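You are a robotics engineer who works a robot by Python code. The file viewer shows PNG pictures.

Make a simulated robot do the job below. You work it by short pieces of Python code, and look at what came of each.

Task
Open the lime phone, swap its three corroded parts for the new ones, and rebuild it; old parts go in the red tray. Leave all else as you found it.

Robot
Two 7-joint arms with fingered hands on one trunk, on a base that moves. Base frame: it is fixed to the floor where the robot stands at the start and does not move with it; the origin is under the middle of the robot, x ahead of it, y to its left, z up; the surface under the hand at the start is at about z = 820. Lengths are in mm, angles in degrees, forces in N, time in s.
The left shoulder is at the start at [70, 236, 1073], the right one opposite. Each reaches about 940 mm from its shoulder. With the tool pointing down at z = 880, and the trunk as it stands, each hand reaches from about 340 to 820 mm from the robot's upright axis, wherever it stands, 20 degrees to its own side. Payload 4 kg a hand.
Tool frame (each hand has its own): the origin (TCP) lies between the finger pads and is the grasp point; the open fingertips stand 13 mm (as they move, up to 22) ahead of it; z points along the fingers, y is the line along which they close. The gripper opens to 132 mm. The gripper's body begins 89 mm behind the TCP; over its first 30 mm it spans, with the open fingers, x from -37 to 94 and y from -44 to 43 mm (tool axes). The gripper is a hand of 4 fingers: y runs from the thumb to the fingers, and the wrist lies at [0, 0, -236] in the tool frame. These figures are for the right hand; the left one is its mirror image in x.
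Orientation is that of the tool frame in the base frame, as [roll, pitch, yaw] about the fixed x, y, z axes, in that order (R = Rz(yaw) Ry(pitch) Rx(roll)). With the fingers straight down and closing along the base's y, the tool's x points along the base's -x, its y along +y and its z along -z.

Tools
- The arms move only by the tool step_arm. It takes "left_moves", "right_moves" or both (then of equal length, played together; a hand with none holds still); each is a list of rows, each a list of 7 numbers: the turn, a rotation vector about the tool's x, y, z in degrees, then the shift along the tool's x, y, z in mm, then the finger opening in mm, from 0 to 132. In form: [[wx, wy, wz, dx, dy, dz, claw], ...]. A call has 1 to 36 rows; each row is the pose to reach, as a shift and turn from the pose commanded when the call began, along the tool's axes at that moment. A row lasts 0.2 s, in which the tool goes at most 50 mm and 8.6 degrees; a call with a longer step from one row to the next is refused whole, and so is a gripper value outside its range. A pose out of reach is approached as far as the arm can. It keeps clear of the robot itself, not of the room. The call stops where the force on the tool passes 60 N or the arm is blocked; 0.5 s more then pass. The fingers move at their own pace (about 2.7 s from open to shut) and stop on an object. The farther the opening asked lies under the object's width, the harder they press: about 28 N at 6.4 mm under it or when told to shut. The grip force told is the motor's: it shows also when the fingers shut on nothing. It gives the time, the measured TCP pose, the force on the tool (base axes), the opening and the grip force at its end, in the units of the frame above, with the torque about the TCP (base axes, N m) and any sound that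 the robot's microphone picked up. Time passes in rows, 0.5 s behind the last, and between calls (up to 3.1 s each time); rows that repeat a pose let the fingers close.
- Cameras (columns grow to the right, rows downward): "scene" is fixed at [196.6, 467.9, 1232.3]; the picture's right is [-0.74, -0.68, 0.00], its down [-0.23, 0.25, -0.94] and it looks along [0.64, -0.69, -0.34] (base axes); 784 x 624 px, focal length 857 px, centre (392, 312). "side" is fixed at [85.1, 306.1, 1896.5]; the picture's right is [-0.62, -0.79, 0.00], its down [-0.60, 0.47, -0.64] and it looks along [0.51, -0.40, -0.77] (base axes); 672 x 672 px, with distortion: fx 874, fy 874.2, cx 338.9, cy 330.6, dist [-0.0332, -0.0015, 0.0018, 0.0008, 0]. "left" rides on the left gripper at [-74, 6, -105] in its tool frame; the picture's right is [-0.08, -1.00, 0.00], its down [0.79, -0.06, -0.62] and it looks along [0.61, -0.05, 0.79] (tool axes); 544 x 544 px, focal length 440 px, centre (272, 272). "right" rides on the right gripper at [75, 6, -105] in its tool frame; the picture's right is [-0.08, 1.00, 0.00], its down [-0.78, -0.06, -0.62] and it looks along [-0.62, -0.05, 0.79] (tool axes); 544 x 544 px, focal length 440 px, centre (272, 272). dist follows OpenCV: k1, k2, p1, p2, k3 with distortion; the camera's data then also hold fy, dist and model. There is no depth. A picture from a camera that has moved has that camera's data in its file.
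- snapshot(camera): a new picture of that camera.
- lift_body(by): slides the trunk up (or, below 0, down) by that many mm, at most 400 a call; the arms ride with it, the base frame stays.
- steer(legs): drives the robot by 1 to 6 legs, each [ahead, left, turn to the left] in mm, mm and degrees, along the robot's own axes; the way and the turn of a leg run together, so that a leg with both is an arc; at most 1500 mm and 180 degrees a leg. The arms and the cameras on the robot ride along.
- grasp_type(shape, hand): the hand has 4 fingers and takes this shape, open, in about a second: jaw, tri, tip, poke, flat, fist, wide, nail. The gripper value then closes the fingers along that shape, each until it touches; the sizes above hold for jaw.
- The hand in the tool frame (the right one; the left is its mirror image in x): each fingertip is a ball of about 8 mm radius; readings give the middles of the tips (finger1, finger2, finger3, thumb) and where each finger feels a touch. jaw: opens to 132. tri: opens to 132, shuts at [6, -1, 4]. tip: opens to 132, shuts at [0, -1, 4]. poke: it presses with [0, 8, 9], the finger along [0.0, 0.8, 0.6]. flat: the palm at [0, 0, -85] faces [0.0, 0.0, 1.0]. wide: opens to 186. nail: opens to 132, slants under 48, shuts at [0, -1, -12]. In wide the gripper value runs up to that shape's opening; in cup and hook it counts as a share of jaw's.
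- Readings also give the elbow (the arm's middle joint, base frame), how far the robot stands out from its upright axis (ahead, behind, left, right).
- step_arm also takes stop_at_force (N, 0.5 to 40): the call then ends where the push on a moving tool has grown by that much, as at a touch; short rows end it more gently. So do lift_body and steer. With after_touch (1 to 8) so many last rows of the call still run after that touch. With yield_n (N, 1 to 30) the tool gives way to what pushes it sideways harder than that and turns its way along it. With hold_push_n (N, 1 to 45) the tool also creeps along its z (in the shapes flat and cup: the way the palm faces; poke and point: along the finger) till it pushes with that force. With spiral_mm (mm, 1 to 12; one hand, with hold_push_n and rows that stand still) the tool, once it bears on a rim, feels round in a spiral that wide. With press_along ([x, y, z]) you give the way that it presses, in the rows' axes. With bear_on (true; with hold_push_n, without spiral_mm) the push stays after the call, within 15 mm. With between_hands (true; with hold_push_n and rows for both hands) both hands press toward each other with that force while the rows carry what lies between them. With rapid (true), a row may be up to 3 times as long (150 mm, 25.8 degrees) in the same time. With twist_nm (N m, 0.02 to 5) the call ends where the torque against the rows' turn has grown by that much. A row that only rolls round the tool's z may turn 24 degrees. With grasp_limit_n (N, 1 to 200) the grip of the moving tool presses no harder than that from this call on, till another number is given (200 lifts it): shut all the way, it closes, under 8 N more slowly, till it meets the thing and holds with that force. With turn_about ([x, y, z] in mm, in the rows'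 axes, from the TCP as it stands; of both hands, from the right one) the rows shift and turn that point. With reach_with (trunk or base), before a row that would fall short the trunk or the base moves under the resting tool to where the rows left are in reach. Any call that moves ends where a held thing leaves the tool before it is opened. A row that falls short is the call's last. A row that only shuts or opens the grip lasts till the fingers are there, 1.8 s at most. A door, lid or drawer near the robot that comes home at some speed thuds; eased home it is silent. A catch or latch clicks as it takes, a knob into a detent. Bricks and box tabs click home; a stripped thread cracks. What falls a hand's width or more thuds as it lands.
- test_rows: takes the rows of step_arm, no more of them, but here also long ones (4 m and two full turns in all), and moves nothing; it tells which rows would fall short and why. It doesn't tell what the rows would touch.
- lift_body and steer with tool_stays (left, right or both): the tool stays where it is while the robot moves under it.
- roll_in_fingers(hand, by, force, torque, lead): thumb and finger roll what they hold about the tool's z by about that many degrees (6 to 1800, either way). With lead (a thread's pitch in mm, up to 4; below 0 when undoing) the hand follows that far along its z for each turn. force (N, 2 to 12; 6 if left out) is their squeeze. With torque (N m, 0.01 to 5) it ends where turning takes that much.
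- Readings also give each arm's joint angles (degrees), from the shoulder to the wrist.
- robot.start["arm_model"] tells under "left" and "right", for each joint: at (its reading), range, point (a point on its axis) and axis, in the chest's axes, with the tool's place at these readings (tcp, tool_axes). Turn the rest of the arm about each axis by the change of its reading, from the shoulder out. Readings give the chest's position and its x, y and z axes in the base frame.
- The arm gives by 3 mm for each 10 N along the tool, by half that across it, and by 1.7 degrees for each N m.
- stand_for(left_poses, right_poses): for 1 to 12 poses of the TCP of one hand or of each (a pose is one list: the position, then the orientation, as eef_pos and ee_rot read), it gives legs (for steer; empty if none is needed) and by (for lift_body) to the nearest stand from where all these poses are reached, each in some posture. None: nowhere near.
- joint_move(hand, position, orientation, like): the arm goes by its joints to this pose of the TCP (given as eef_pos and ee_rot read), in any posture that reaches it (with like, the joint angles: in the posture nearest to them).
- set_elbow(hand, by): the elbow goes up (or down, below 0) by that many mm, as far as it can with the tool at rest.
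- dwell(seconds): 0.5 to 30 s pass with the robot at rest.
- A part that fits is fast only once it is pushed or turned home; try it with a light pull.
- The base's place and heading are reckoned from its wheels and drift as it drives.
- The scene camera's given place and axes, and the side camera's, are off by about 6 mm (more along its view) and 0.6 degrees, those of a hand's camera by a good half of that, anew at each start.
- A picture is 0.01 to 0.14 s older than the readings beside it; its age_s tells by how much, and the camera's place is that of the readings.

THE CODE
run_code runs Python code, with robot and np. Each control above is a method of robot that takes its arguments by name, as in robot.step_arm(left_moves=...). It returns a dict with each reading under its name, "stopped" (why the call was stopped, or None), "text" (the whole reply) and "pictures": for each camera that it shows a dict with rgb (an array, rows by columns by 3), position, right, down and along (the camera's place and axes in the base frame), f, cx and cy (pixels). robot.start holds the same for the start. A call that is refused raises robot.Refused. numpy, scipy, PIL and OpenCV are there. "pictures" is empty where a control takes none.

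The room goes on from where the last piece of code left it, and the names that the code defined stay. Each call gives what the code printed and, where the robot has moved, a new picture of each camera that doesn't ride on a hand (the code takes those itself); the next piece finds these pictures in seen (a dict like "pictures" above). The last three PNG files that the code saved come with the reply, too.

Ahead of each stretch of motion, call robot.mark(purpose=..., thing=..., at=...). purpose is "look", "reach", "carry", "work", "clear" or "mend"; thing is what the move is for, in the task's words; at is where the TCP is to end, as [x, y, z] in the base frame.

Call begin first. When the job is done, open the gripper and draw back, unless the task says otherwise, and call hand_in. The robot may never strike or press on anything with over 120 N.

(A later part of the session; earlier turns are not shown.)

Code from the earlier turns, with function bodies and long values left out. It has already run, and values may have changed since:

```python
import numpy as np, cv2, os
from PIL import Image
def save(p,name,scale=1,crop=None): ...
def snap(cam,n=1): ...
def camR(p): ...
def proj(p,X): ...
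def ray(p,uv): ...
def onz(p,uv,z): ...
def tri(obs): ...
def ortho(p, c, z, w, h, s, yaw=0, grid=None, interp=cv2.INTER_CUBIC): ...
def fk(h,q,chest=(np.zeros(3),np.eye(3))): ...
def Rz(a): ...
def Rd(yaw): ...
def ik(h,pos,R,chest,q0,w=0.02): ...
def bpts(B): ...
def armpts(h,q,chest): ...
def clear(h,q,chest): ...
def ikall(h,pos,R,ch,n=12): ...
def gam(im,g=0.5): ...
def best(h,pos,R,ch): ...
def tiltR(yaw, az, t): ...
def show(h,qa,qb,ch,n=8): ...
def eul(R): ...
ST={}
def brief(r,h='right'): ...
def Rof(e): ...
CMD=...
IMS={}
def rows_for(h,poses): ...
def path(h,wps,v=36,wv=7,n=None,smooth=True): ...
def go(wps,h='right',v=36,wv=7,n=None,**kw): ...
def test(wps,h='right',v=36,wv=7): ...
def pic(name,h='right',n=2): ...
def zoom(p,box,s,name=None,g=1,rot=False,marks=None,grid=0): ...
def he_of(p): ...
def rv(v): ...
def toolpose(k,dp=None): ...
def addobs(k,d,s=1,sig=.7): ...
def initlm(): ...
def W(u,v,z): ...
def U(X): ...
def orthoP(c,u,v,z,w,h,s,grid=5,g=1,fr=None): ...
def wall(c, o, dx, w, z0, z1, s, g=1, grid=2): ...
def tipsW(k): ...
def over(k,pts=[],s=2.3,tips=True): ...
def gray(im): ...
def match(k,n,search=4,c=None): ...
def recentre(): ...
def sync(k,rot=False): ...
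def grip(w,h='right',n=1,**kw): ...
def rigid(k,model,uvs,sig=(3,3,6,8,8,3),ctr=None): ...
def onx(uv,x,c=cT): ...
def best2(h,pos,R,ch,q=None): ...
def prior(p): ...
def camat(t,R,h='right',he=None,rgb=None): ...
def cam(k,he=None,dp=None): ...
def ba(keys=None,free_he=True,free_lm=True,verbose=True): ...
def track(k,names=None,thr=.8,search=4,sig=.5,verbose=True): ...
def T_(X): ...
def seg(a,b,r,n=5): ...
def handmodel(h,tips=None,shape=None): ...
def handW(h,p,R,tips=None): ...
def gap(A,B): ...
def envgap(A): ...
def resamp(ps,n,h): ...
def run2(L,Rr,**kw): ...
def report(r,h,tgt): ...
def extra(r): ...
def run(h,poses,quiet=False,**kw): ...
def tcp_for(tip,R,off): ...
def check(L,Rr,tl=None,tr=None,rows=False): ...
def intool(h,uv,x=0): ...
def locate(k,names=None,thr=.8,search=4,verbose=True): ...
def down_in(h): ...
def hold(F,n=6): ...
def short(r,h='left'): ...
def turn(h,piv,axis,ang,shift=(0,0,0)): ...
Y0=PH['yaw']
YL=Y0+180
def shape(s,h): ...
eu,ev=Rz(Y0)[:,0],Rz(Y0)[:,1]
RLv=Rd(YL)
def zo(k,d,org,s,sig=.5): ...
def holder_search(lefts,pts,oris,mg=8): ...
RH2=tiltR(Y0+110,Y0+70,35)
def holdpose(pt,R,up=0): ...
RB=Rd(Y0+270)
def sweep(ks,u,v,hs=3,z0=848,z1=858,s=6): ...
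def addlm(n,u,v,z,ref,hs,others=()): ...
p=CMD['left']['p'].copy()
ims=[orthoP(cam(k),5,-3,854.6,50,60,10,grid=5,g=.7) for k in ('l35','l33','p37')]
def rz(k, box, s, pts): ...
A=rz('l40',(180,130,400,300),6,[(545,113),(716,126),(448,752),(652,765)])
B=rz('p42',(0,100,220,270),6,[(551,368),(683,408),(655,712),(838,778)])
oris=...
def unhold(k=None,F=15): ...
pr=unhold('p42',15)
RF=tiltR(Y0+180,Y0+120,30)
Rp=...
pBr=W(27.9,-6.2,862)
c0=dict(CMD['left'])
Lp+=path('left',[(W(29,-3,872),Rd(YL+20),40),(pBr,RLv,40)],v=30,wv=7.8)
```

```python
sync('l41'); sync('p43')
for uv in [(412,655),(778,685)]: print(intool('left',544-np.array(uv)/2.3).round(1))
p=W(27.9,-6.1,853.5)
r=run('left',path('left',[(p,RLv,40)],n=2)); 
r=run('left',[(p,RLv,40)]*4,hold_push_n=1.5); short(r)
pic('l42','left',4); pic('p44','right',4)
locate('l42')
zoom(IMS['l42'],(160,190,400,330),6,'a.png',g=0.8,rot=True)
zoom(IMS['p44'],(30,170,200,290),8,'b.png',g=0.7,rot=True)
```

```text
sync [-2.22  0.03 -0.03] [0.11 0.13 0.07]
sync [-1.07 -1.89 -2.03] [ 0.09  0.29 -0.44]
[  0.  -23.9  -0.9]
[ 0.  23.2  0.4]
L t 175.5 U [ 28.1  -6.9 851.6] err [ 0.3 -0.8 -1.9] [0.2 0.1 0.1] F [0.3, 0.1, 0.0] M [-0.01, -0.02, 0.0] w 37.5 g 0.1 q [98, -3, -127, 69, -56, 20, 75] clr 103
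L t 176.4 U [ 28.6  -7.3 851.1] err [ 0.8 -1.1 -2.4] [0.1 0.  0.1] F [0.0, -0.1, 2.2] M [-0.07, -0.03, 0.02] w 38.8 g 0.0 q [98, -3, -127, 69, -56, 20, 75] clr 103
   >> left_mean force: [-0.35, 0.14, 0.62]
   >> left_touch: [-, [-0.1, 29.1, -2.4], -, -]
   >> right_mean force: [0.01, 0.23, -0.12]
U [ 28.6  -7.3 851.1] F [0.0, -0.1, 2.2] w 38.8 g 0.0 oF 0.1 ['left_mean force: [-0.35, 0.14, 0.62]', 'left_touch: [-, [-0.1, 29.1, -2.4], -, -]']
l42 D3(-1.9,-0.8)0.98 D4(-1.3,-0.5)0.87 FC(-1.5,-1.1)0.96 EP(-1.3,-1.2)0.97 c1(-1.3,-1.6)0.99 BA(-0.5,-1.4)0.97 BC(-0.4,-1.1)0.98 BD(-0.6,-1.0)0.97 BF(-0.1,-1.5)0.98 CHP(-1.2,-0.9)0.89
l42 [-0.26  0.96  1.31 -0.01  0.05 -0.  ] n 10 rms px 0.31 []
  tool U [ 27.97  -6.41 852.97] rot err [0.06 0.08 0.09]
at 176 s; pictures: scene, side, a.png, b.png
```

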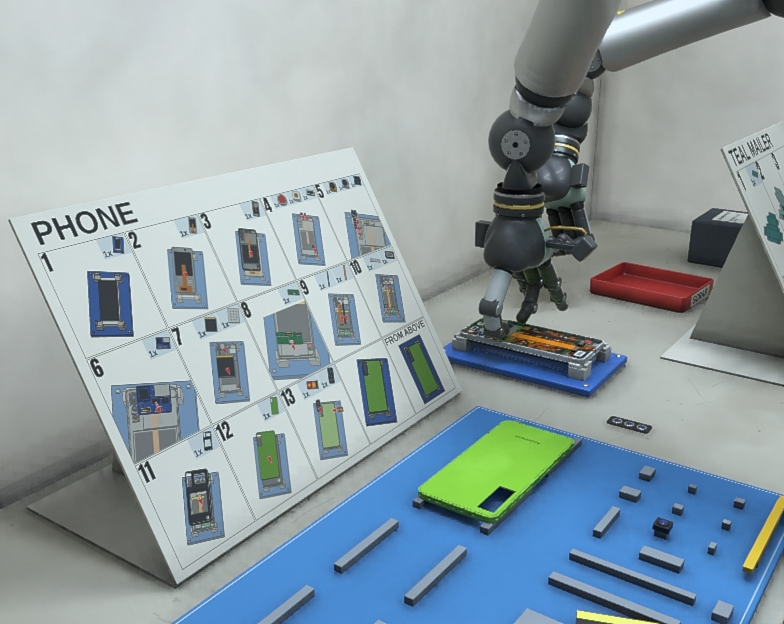

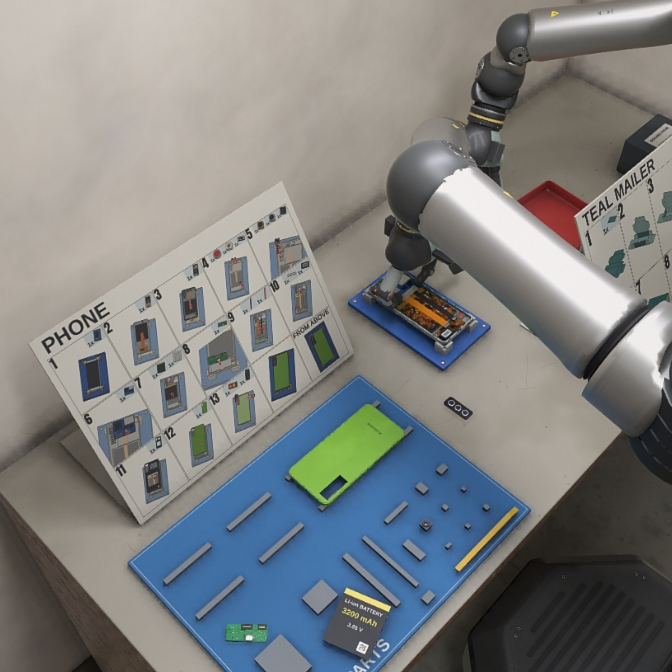

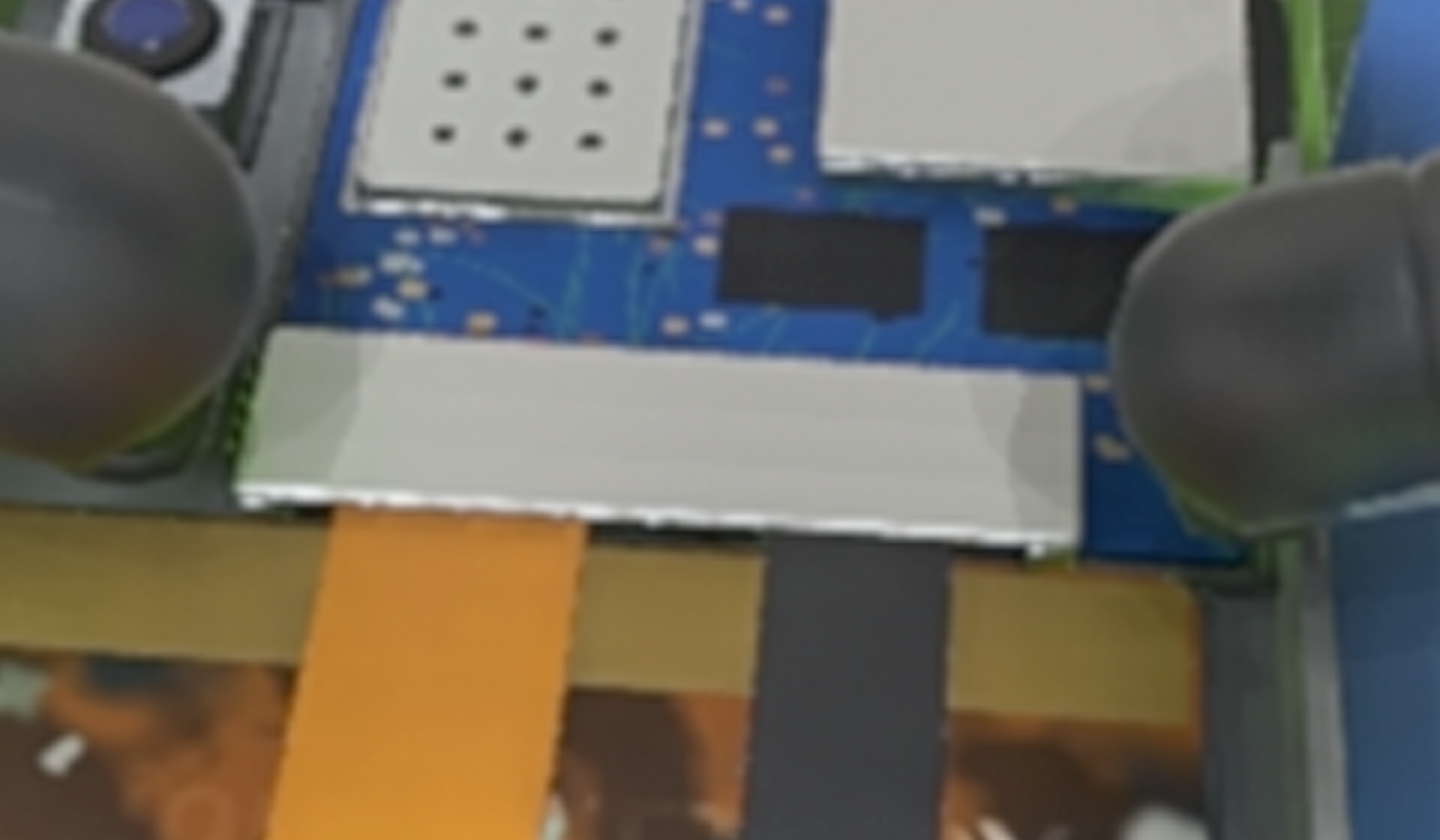

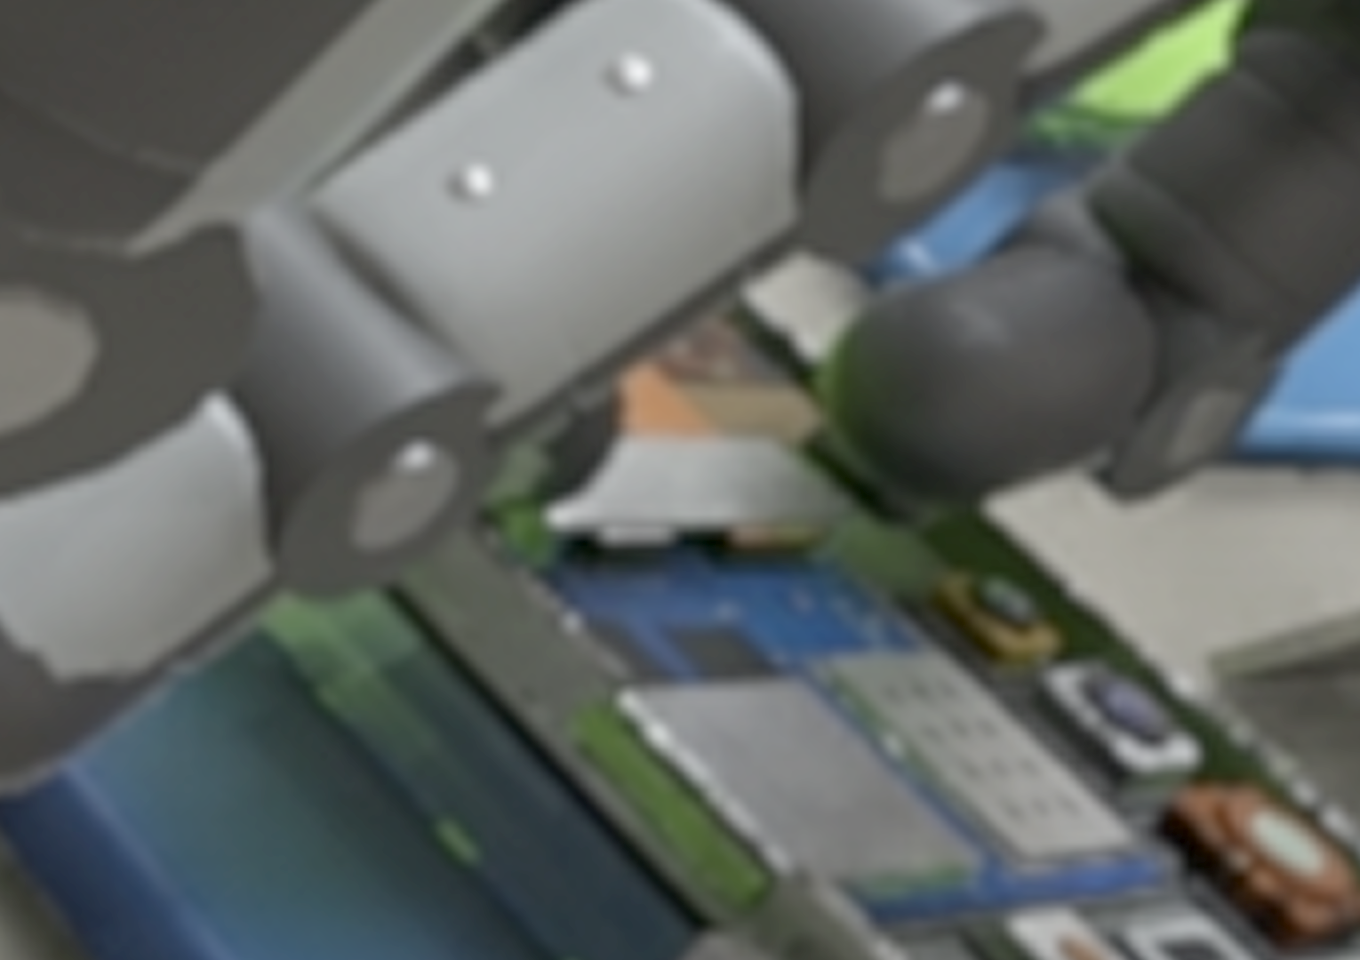

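```python
sync('l42')
p=W(27.9,-5.2,853.2)
r=run('left',[(p,RLv,35.5)]*5,hold_push_n=1.5); short(r)
pic('l43','left',3); locate('l43'); sync('l43')
zoom(IMS['l43'],(160,190,400,330),6,'a.png',g=0.8,rot=True)
pic('p45','right',3)
zoom(IMS['p45'],(30,170,200,290),8,'b.png',g=0.7,rot=True)
```

```text
sync [-0.72  0.77  1.87] [0.06 0.08 0.09]
L t 177.7 U [ 27.8  -4.6 851.1] err [-0.2  0.5 -2.1] [0.1 0.  0.1] F [-0.6, 0.4, 1.2] M [-0.05, 0.0, -0.03] w 35.0 g 0.0 q [98, -2, -127, 69, -56, 19, 75] clr 101
   >> left_mean force: [0.28, 0.12, 0.12]
   >> left_touch: [-, [-0.1, 31.2, -4.9], -, -]
   >> right_mean force: [0.24, 0.04, 0.03]
U [ 27.8  -4.6 851.1] F [-0.6, 0.4, 1.2] w 35.0 g 0.0 oF -0.1 ['left_mean force: [0.28, 0.12, 0.12]', 'left_touch: [-, [-0.1, 31.2, -4.9], -, -]']
l43 D3(0.1,-0.1)0.95 D4(0.1,-0.2)0.94 FC(-0.3,-0.1)0.98 EP(-0.2,-0.0)0.97 c1(-0.1,-0.3)0.99 BA(-0.1,-0.1)0.96 BC(0.0,-0.1)0.99 BD(-0.1,-0.1)0.95 BF(0.1,-0.2)0.98 CHP(-0.4,0.0)0.90
l43 [-0.13  0.04  0.34 -0.02  0.08  0.02] n 10 rms px 0.34 []
  tool U [ 27.9   -5.11 851.6 ] rot err [0.04 0.1  0.08]
sync [ 0.21 -0.45  0.5 ] [0.04 0.1  0.08]
at 178 s; pictures: scene, side, a.png, b.png
```

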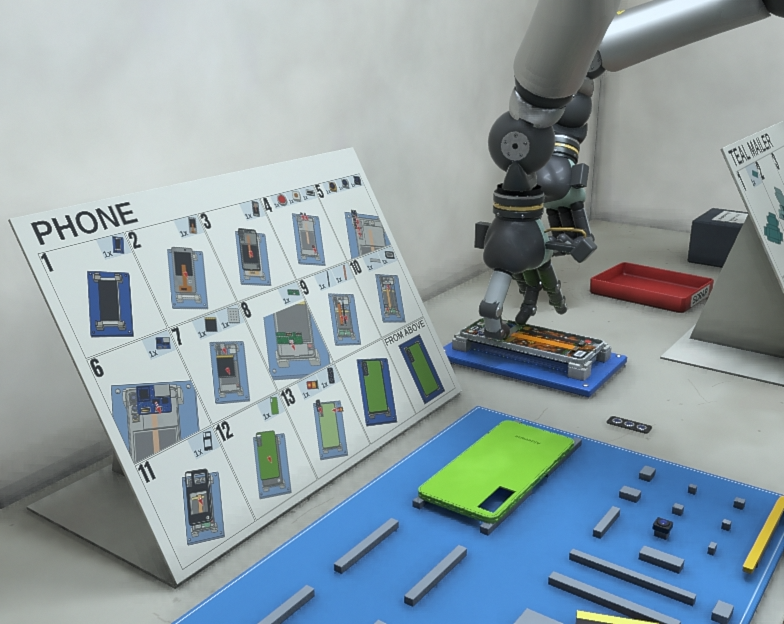

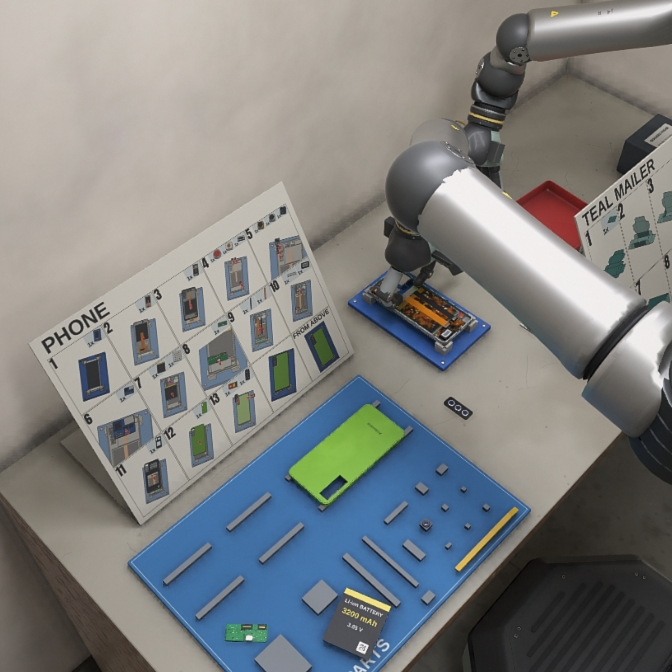

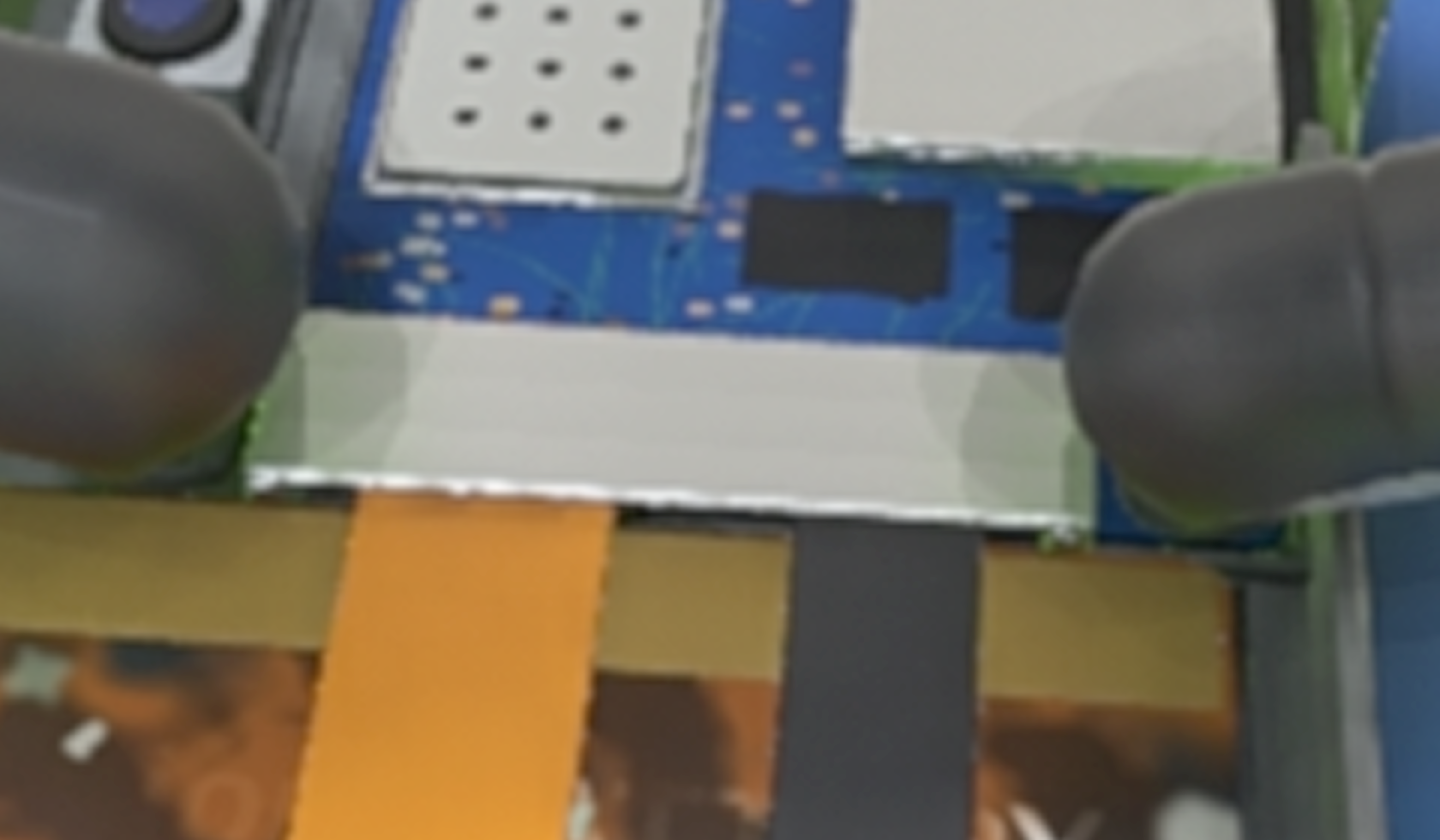

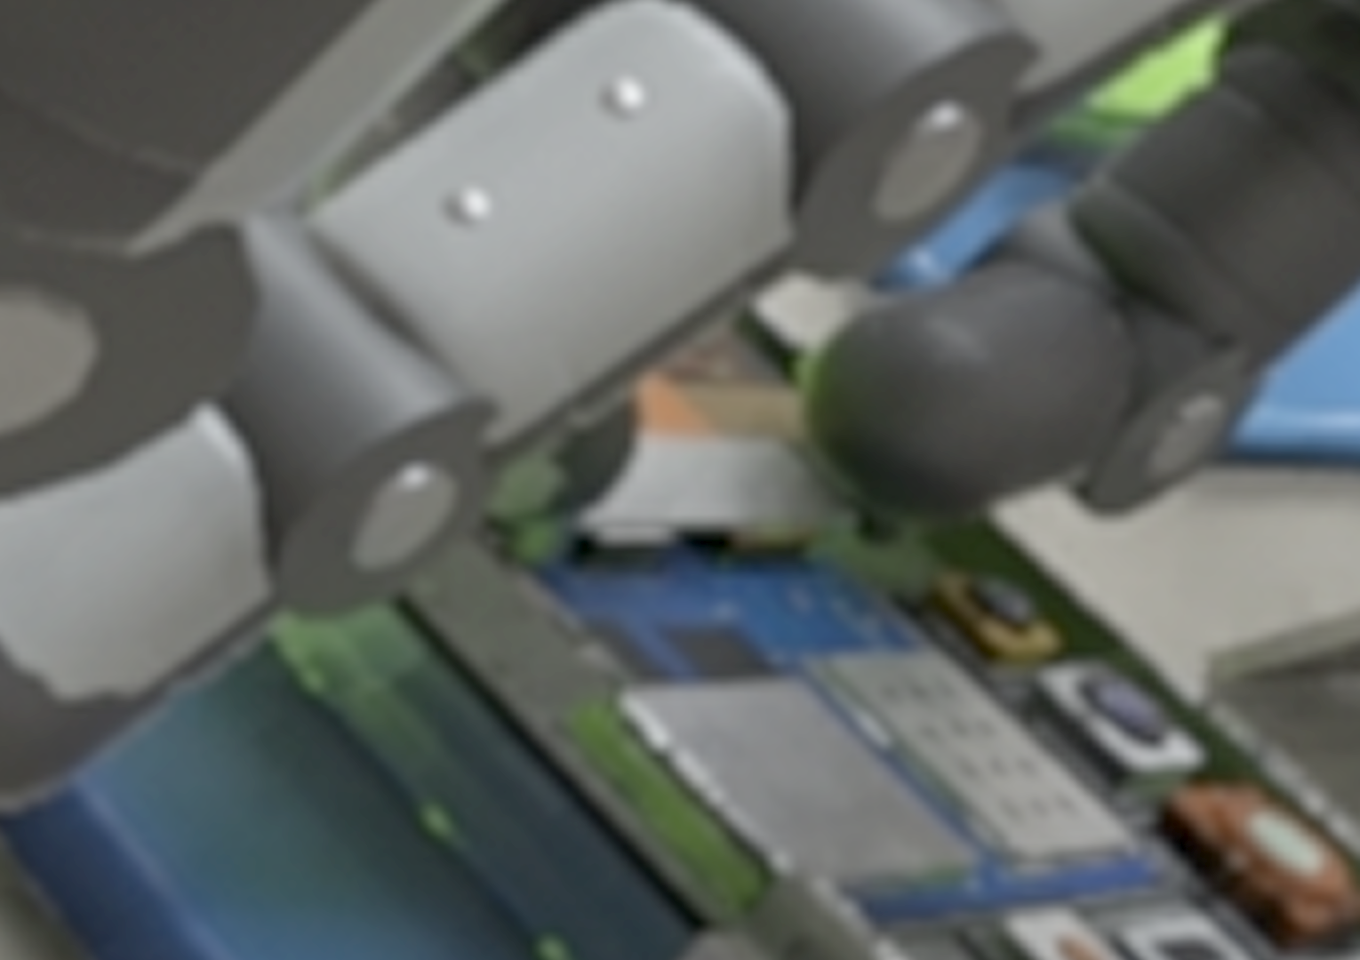

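```python
p=CMD['left']['p'].copy()+0.3*ev
robot.mark(purpose='carry',thing='metal bracket',at=[float(x) for x in p+[0,0,10]])
r=run('left',[(p,RLv,15)]*2,grasp_limit_n=3.5); short(r); print(r['left_fingertips'])
r=run('left',[(p+[0,0,k],RLv,15) for k in (1.5,4,8)]); short(r)
pic('l44','left',3); locate('l44'); pic('p46','right',3)
zoom(IMS['l44'],(160,190,400,330),6,'a.png',g=0.8,rot=True)
zoom(IMS['p46'],(30,170,200,290),8,'b.png',g=0.7,rot=True)
```

```text
L t 179.0 U [ 27.8  -4.6 850.7] err [-0.2  0.1 -0.9] [0.1 0.  0.1] F [0.2, 0.0, 0.5] M [-0.03, -0.02, -0.01] w 33.3 g 3.5 q [98, -2, -127, 69, -56, 19, 75] clr 102
   >> left_touch: [-, [-0.4, 21.4, -3.6], -, [-0.4, -19.1, -2.7]]
U [ 27.8  -4.6 850.7] F [0.2, 0.0, 0.5] w 33.3 g 3.5 oF 0.7 ['left_touch: [-, [-0.4, 21.4, -3.6], -, [-0.4, -19.1, -2.7]]']
[[-22.4, 93.9, -5.1], [-0.1, 24.4, -10.7], [23.5, 91.0, -3.0], [0.1, -25.9, -12.3]]
L t 180.1 U [ 28.7  -5.8 858. ] err [ 0.9 -0.9 -1.6] [0.2 0.  0.1] F [0.2, -0.8, -0.1] M [-0.02, 0.01, -0.03] w 33.3 g 3.5 q [98, -2, -126, 70, -57, 20, 75] clr 103
   >> left_touch: [-, [-1.4, 19.7, -4.3], -, [-0.4, -20.2, -3.0]]
U [ 28.7  -5.8 858. ] F [0.2, -0.8, -0.1] w 33.3 g 3.5 oF 0.2 ['left_touch: [-, [-1.4, 19.7, -4.3], -, [-0.4, -20.2, -3.0]]']
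l44 D3(0.4,-0.4)0.99 FC(-0.2,-0.3)0.97 EP(-0.1,-0.1)0.97 c1(-0.1,-0.3)0.99 BA(-0.2,-0.2)0.97 BC(-0.2,-0.2)0.99 BD(-0.3,-0.4)0.97 BF(-0.2,-0.2)0.98
l44 [ 0.19  0.35 -0.08 -0.01  0.05  0.06] n 8 rms px 0.30 []
  tool U [ 28.29  -5.05 858.96] rot err [0.14 0.13 0.12]
at 180 s; pictures: scene, side, a.png, b.png
```

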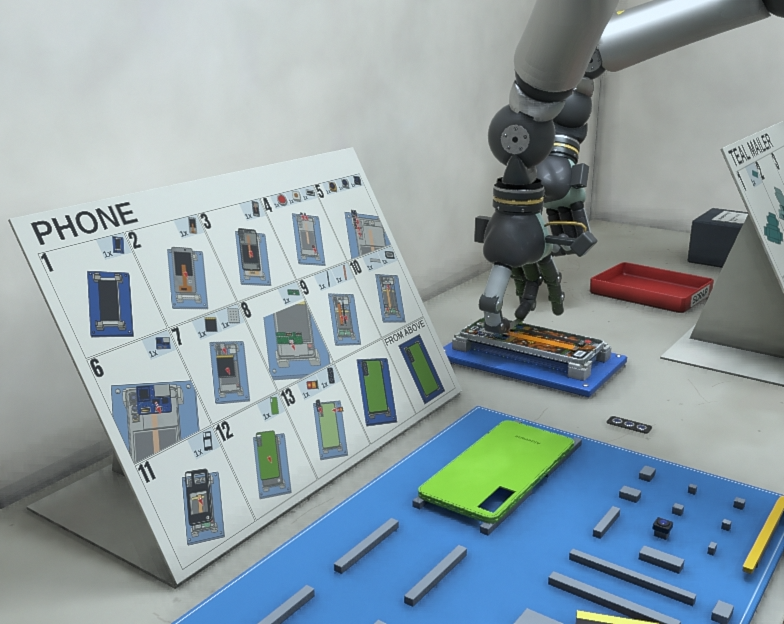

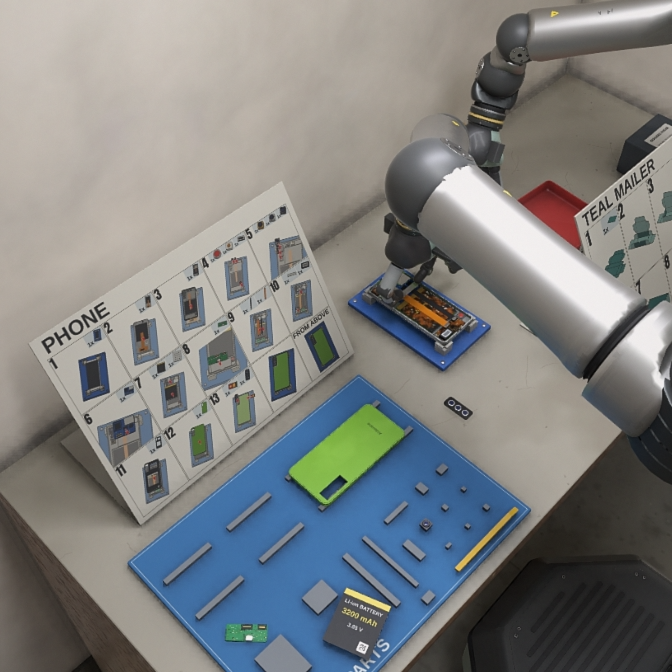

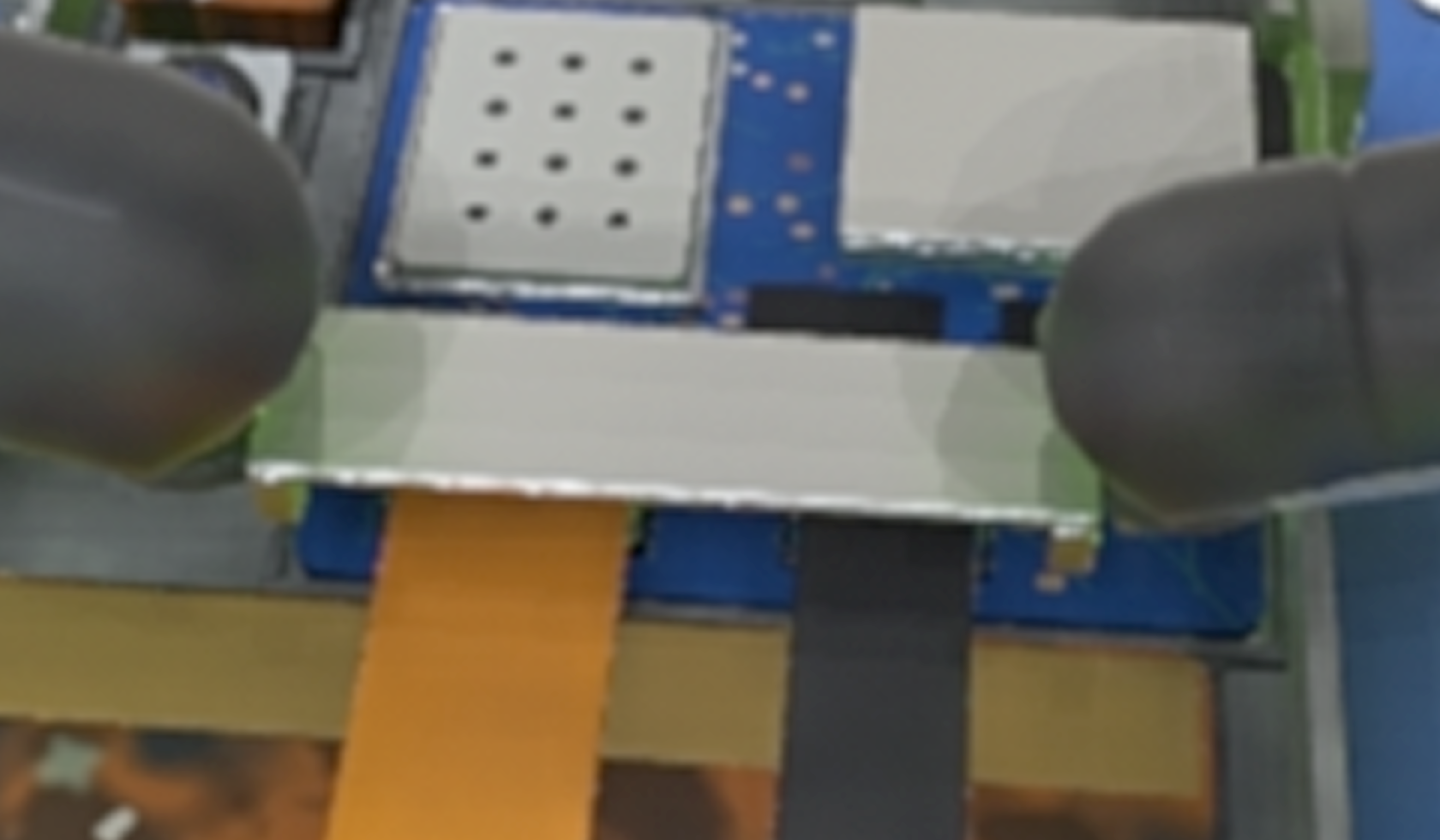

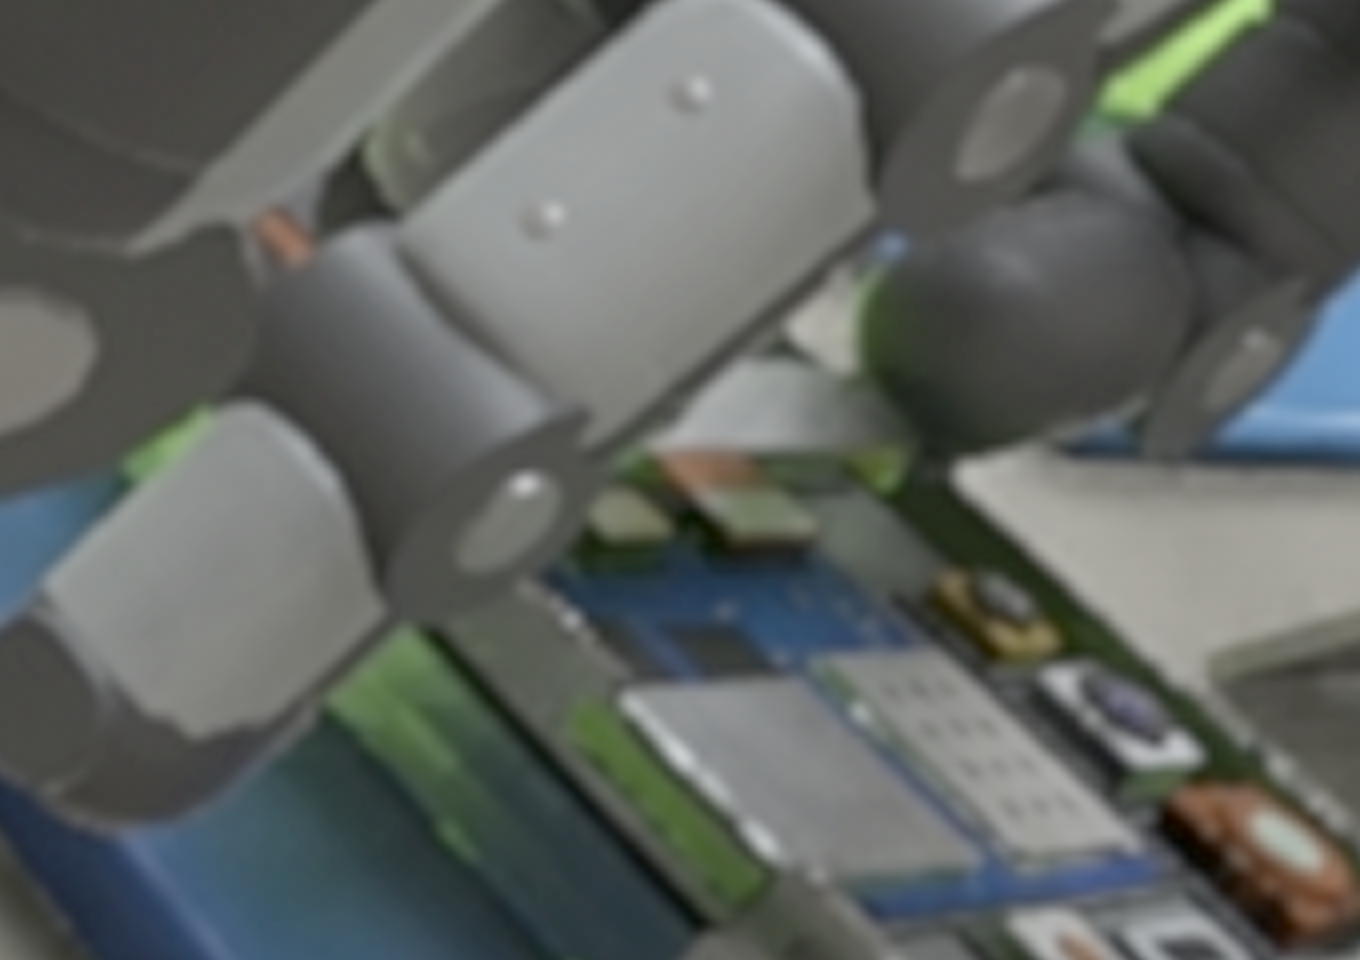

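```python
sync('l44')
pS=W(-82,222,851)
Lp=path('left',[(W(20,5,878),RLv,15),(W(-60,120,885),RLv,15),(W(-82,212,866),RLv,15),(pS,RLv,15)],v=34)
pF=holdpose((56,-21,854.2),RF,8)
Rp=path('right',[(W(80,-100,895),tiltR(Y0+172,Y0+114,31),0),(pF+[0,0,8],RF,0),(pF,RF,0)],n=len(Lp)-3)
Rp=[(CMD['right']['p'],CMD['right']['R'],0)]*3+Rp
robot.mark(purpose='carry',thing='metal bracket',at=[float(x) for x in W(-82,222,842)])
if check(Lp,Rp,rows=True):
    r=run2(Lp,Rp)
    pic('l45','left',3); pic('p47','right',4); locate('p47')
    Image.fromarray(orthoP(cam('l45'),-90,240,841,160,130,8,grid=10,g=.9)).save('a.png')
    zoom(IMS['p47'],(0,0,544,544),2.3,'b.png',g=0.8,rot=True)
```

```text
sync [ 0.42 -0.18 -0.64] [0.14 0.13 0.12]
rows 11 hand gap min 68 end 175 env L 69 R 124
['every row is in reach']
L t 183.3 U [-83.1 222.7 849.3] err [-1.2  0.5 -1.7] [0.1 0.  0.1] F [0.3, -0.5, 0.3] M [-0.02, 0.07, -0.02] w 32.8 g 4.1 q [100, 39, -123, 110, -61, -1, 67] clr 112
R t 183.3 U [ 56.9 -22.6 878.3] err [-2.  -0.7  1.8] [ 0.1  0.6 -0.6] F [-0.3, 0.6, -0.8] M [0.03, 0.03, -0.03] w 0.1 g 0.1 q [92, 11, -121, 56, -50, 46, -121] clr 121
   >> left_touch: [-, [0.1, 20.6, -4.0], -, [-1.5, -19.6, -3.6]]
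p47 FC(2.5,-1.2)0.84 EP(2.5,-1.6)0.98 c1(2.6,-1.9)0.99
p47 [-0.95 -0.05  1.93 -0.02  0.09 -0.03] n 4 rms px 0.36 []
  tool U [ 56.58 -21.84 880.24] rot err [ 0.05  0.44 -0.48]
at 183 s; pictures: scene, side, a.png, b.png
```

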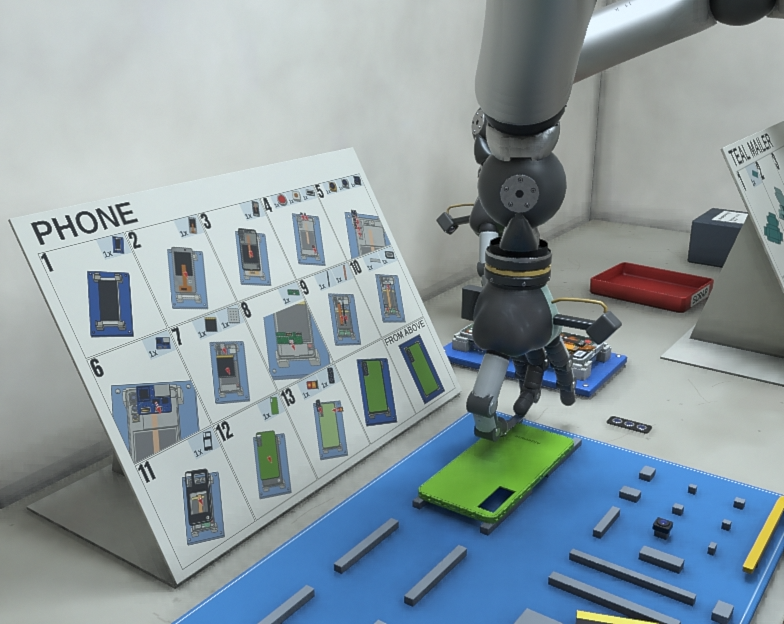

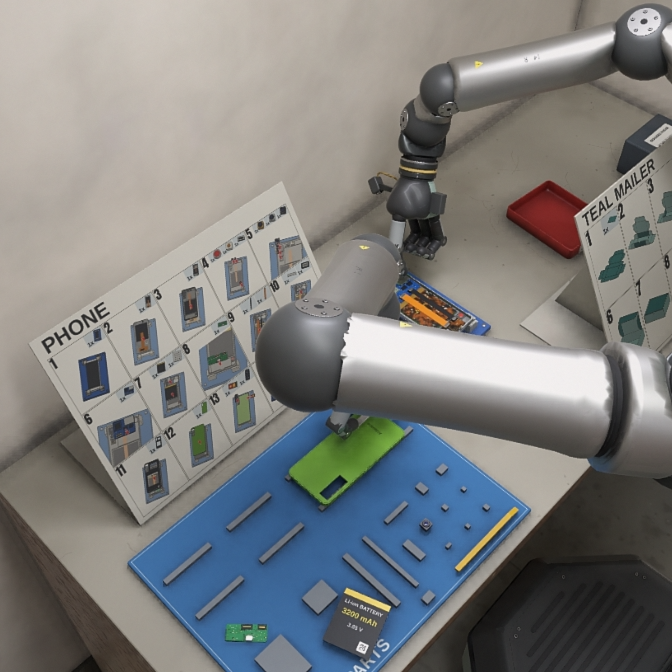

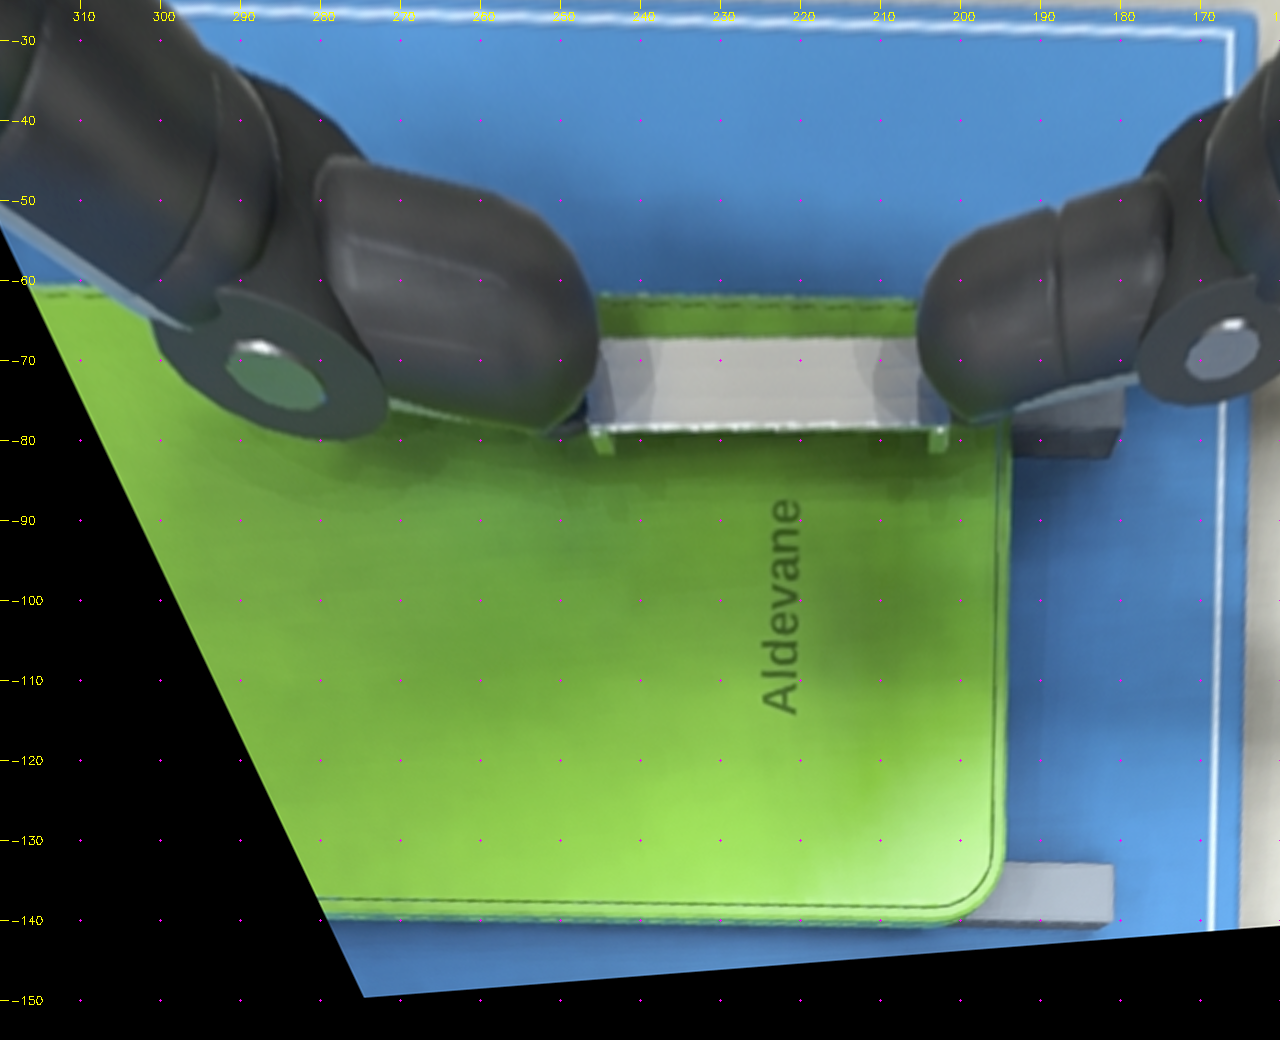

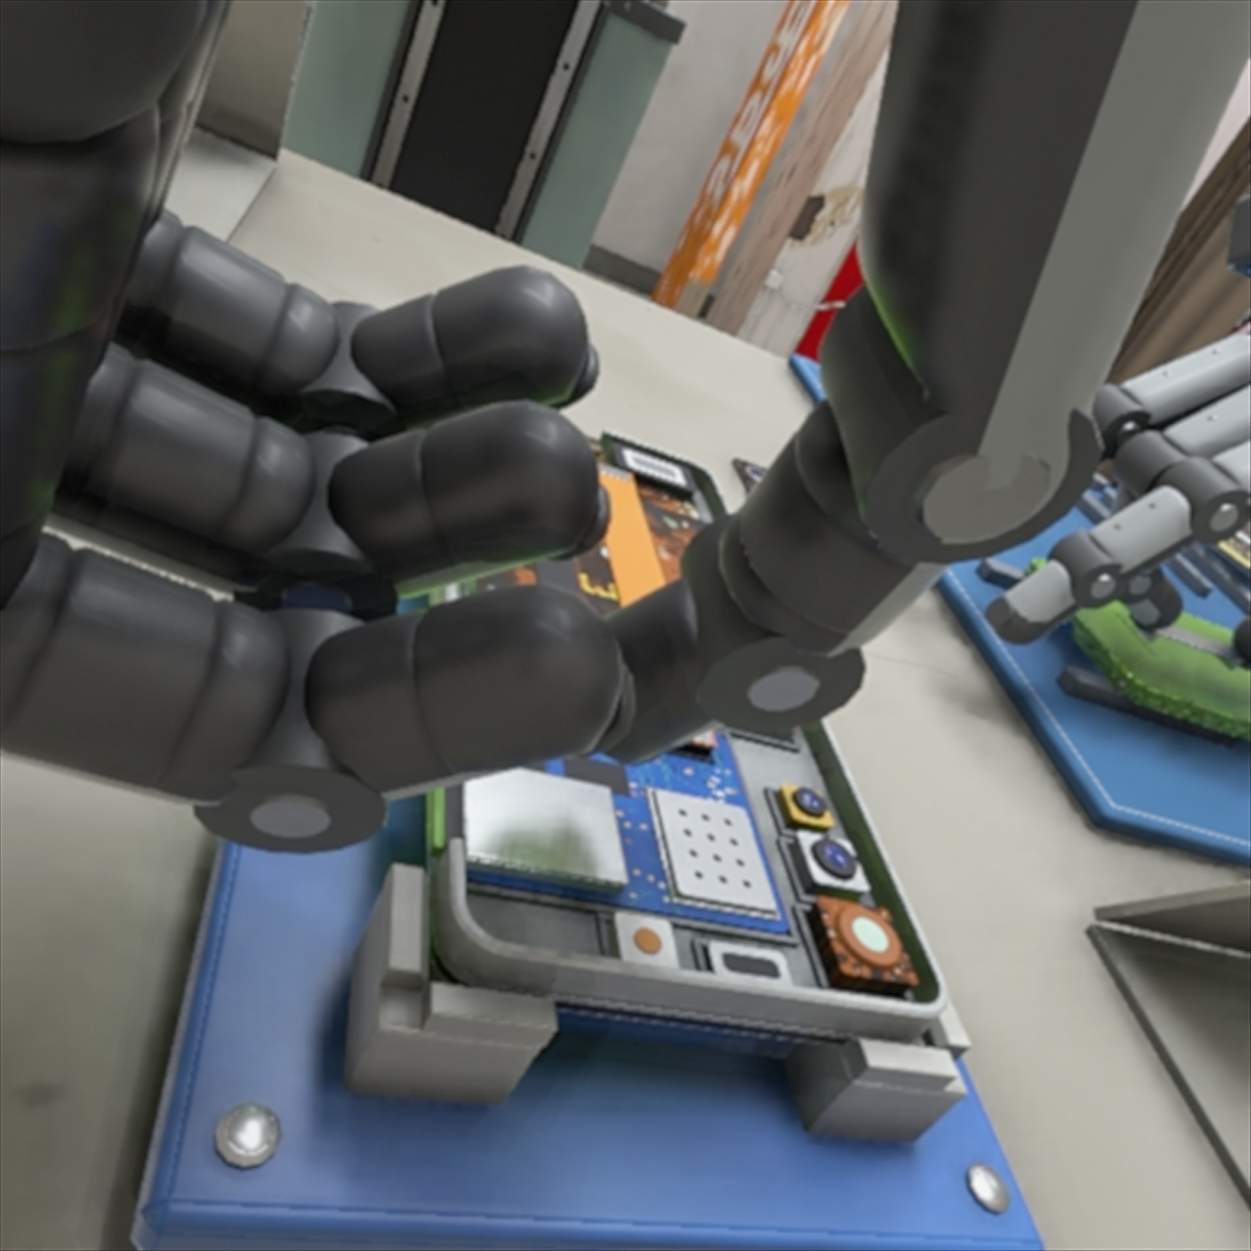

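```python
p=W(-83,224,843)
r=run('left',path('left',[(p,RLv,15)],n=2)+[(p,RLv,15)]*0)
r=run('left',[(p,RLv,15)]*3,hold_push_n=1); short(r)
pic('l46','left',3)
BR=dict(p=np.array(r['left_eef_pos']),k='l46')
p=CMD['left']['p'].copy()
robot.mark(purpose='clear',thing='metal bracket',at=[float(x) for x in p+[0,0,15]])
r=run('left',[(p,RLv,41),(p+[0,0,4],RLv,41),(p+[0,0,14],RLv,41)])
pic('l47','left',3)
Image.fromarray(np.hstack([zoom(IMS[k],(150,130,410,330),3,g=0.9,rot=True) for k in ('l46','l47')])).save('a.png')
```

```text
L t 184.2 U [-82.8 223.6 841.3] err [ 0.2 -0.4 -1.7] [0.1 0.  0.1] F [0.0, 0.6, 0.4] M [-0.02, 0.02, -0.02] w 32.8 g 3.5 q [99, 39, -124, 109, -61, -2, 66] clr 108
   >> left_touch: [-, [-0.8, 20.2, -4.1], -, [-1.8, -20.3, -3.8]]
L t 185.1 U [-82.7 223.5 841.1] err [ 0.3 -0.5 -1.9] [0.1 0.  0.1] F [-1.2, -0.1, 1.1] M [0.01, -0.03, 0.01] w 33.1 g 3.3 q [99, 39, -124, 109, -61, -2, 66] clr 108
   >> left_mean force: [-0.53, 0.27, 0.95]
   >> left_touch: [-, [0.4, 20.3, -3.9], -, [-1.0, -19.8, -4.3]]
   >> right_mean force: [-0.05, 0.24, 0.14]
U [-82.7 223.5 841.1] F [-1.2, -0.1, 1.1] w 33.1 g 3.3 oF -0.1 ['left_mean force: [-0.53, 0.27, 0.95]', 'left_touch: [-, [0.4, 20.3, -3.9], -, [-1.0, -19.8, -4.3]]']
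L t 186.8 U [-82.8 224.4 853.3] err [-0.2  0.9 -1.8] [0.1 0.  0.1] F [-0.2, 0.1, 0.2] M [-0.01, 0.0, -0.01] w 44.8 g 0.0 q [100, 40, -123, 110, -62, -1, 67] clr 114
   >> left_touch: [-, [0.3, 27.9, -1.6], -, -]
at 187 s; pictures: scene, side, a.png
```

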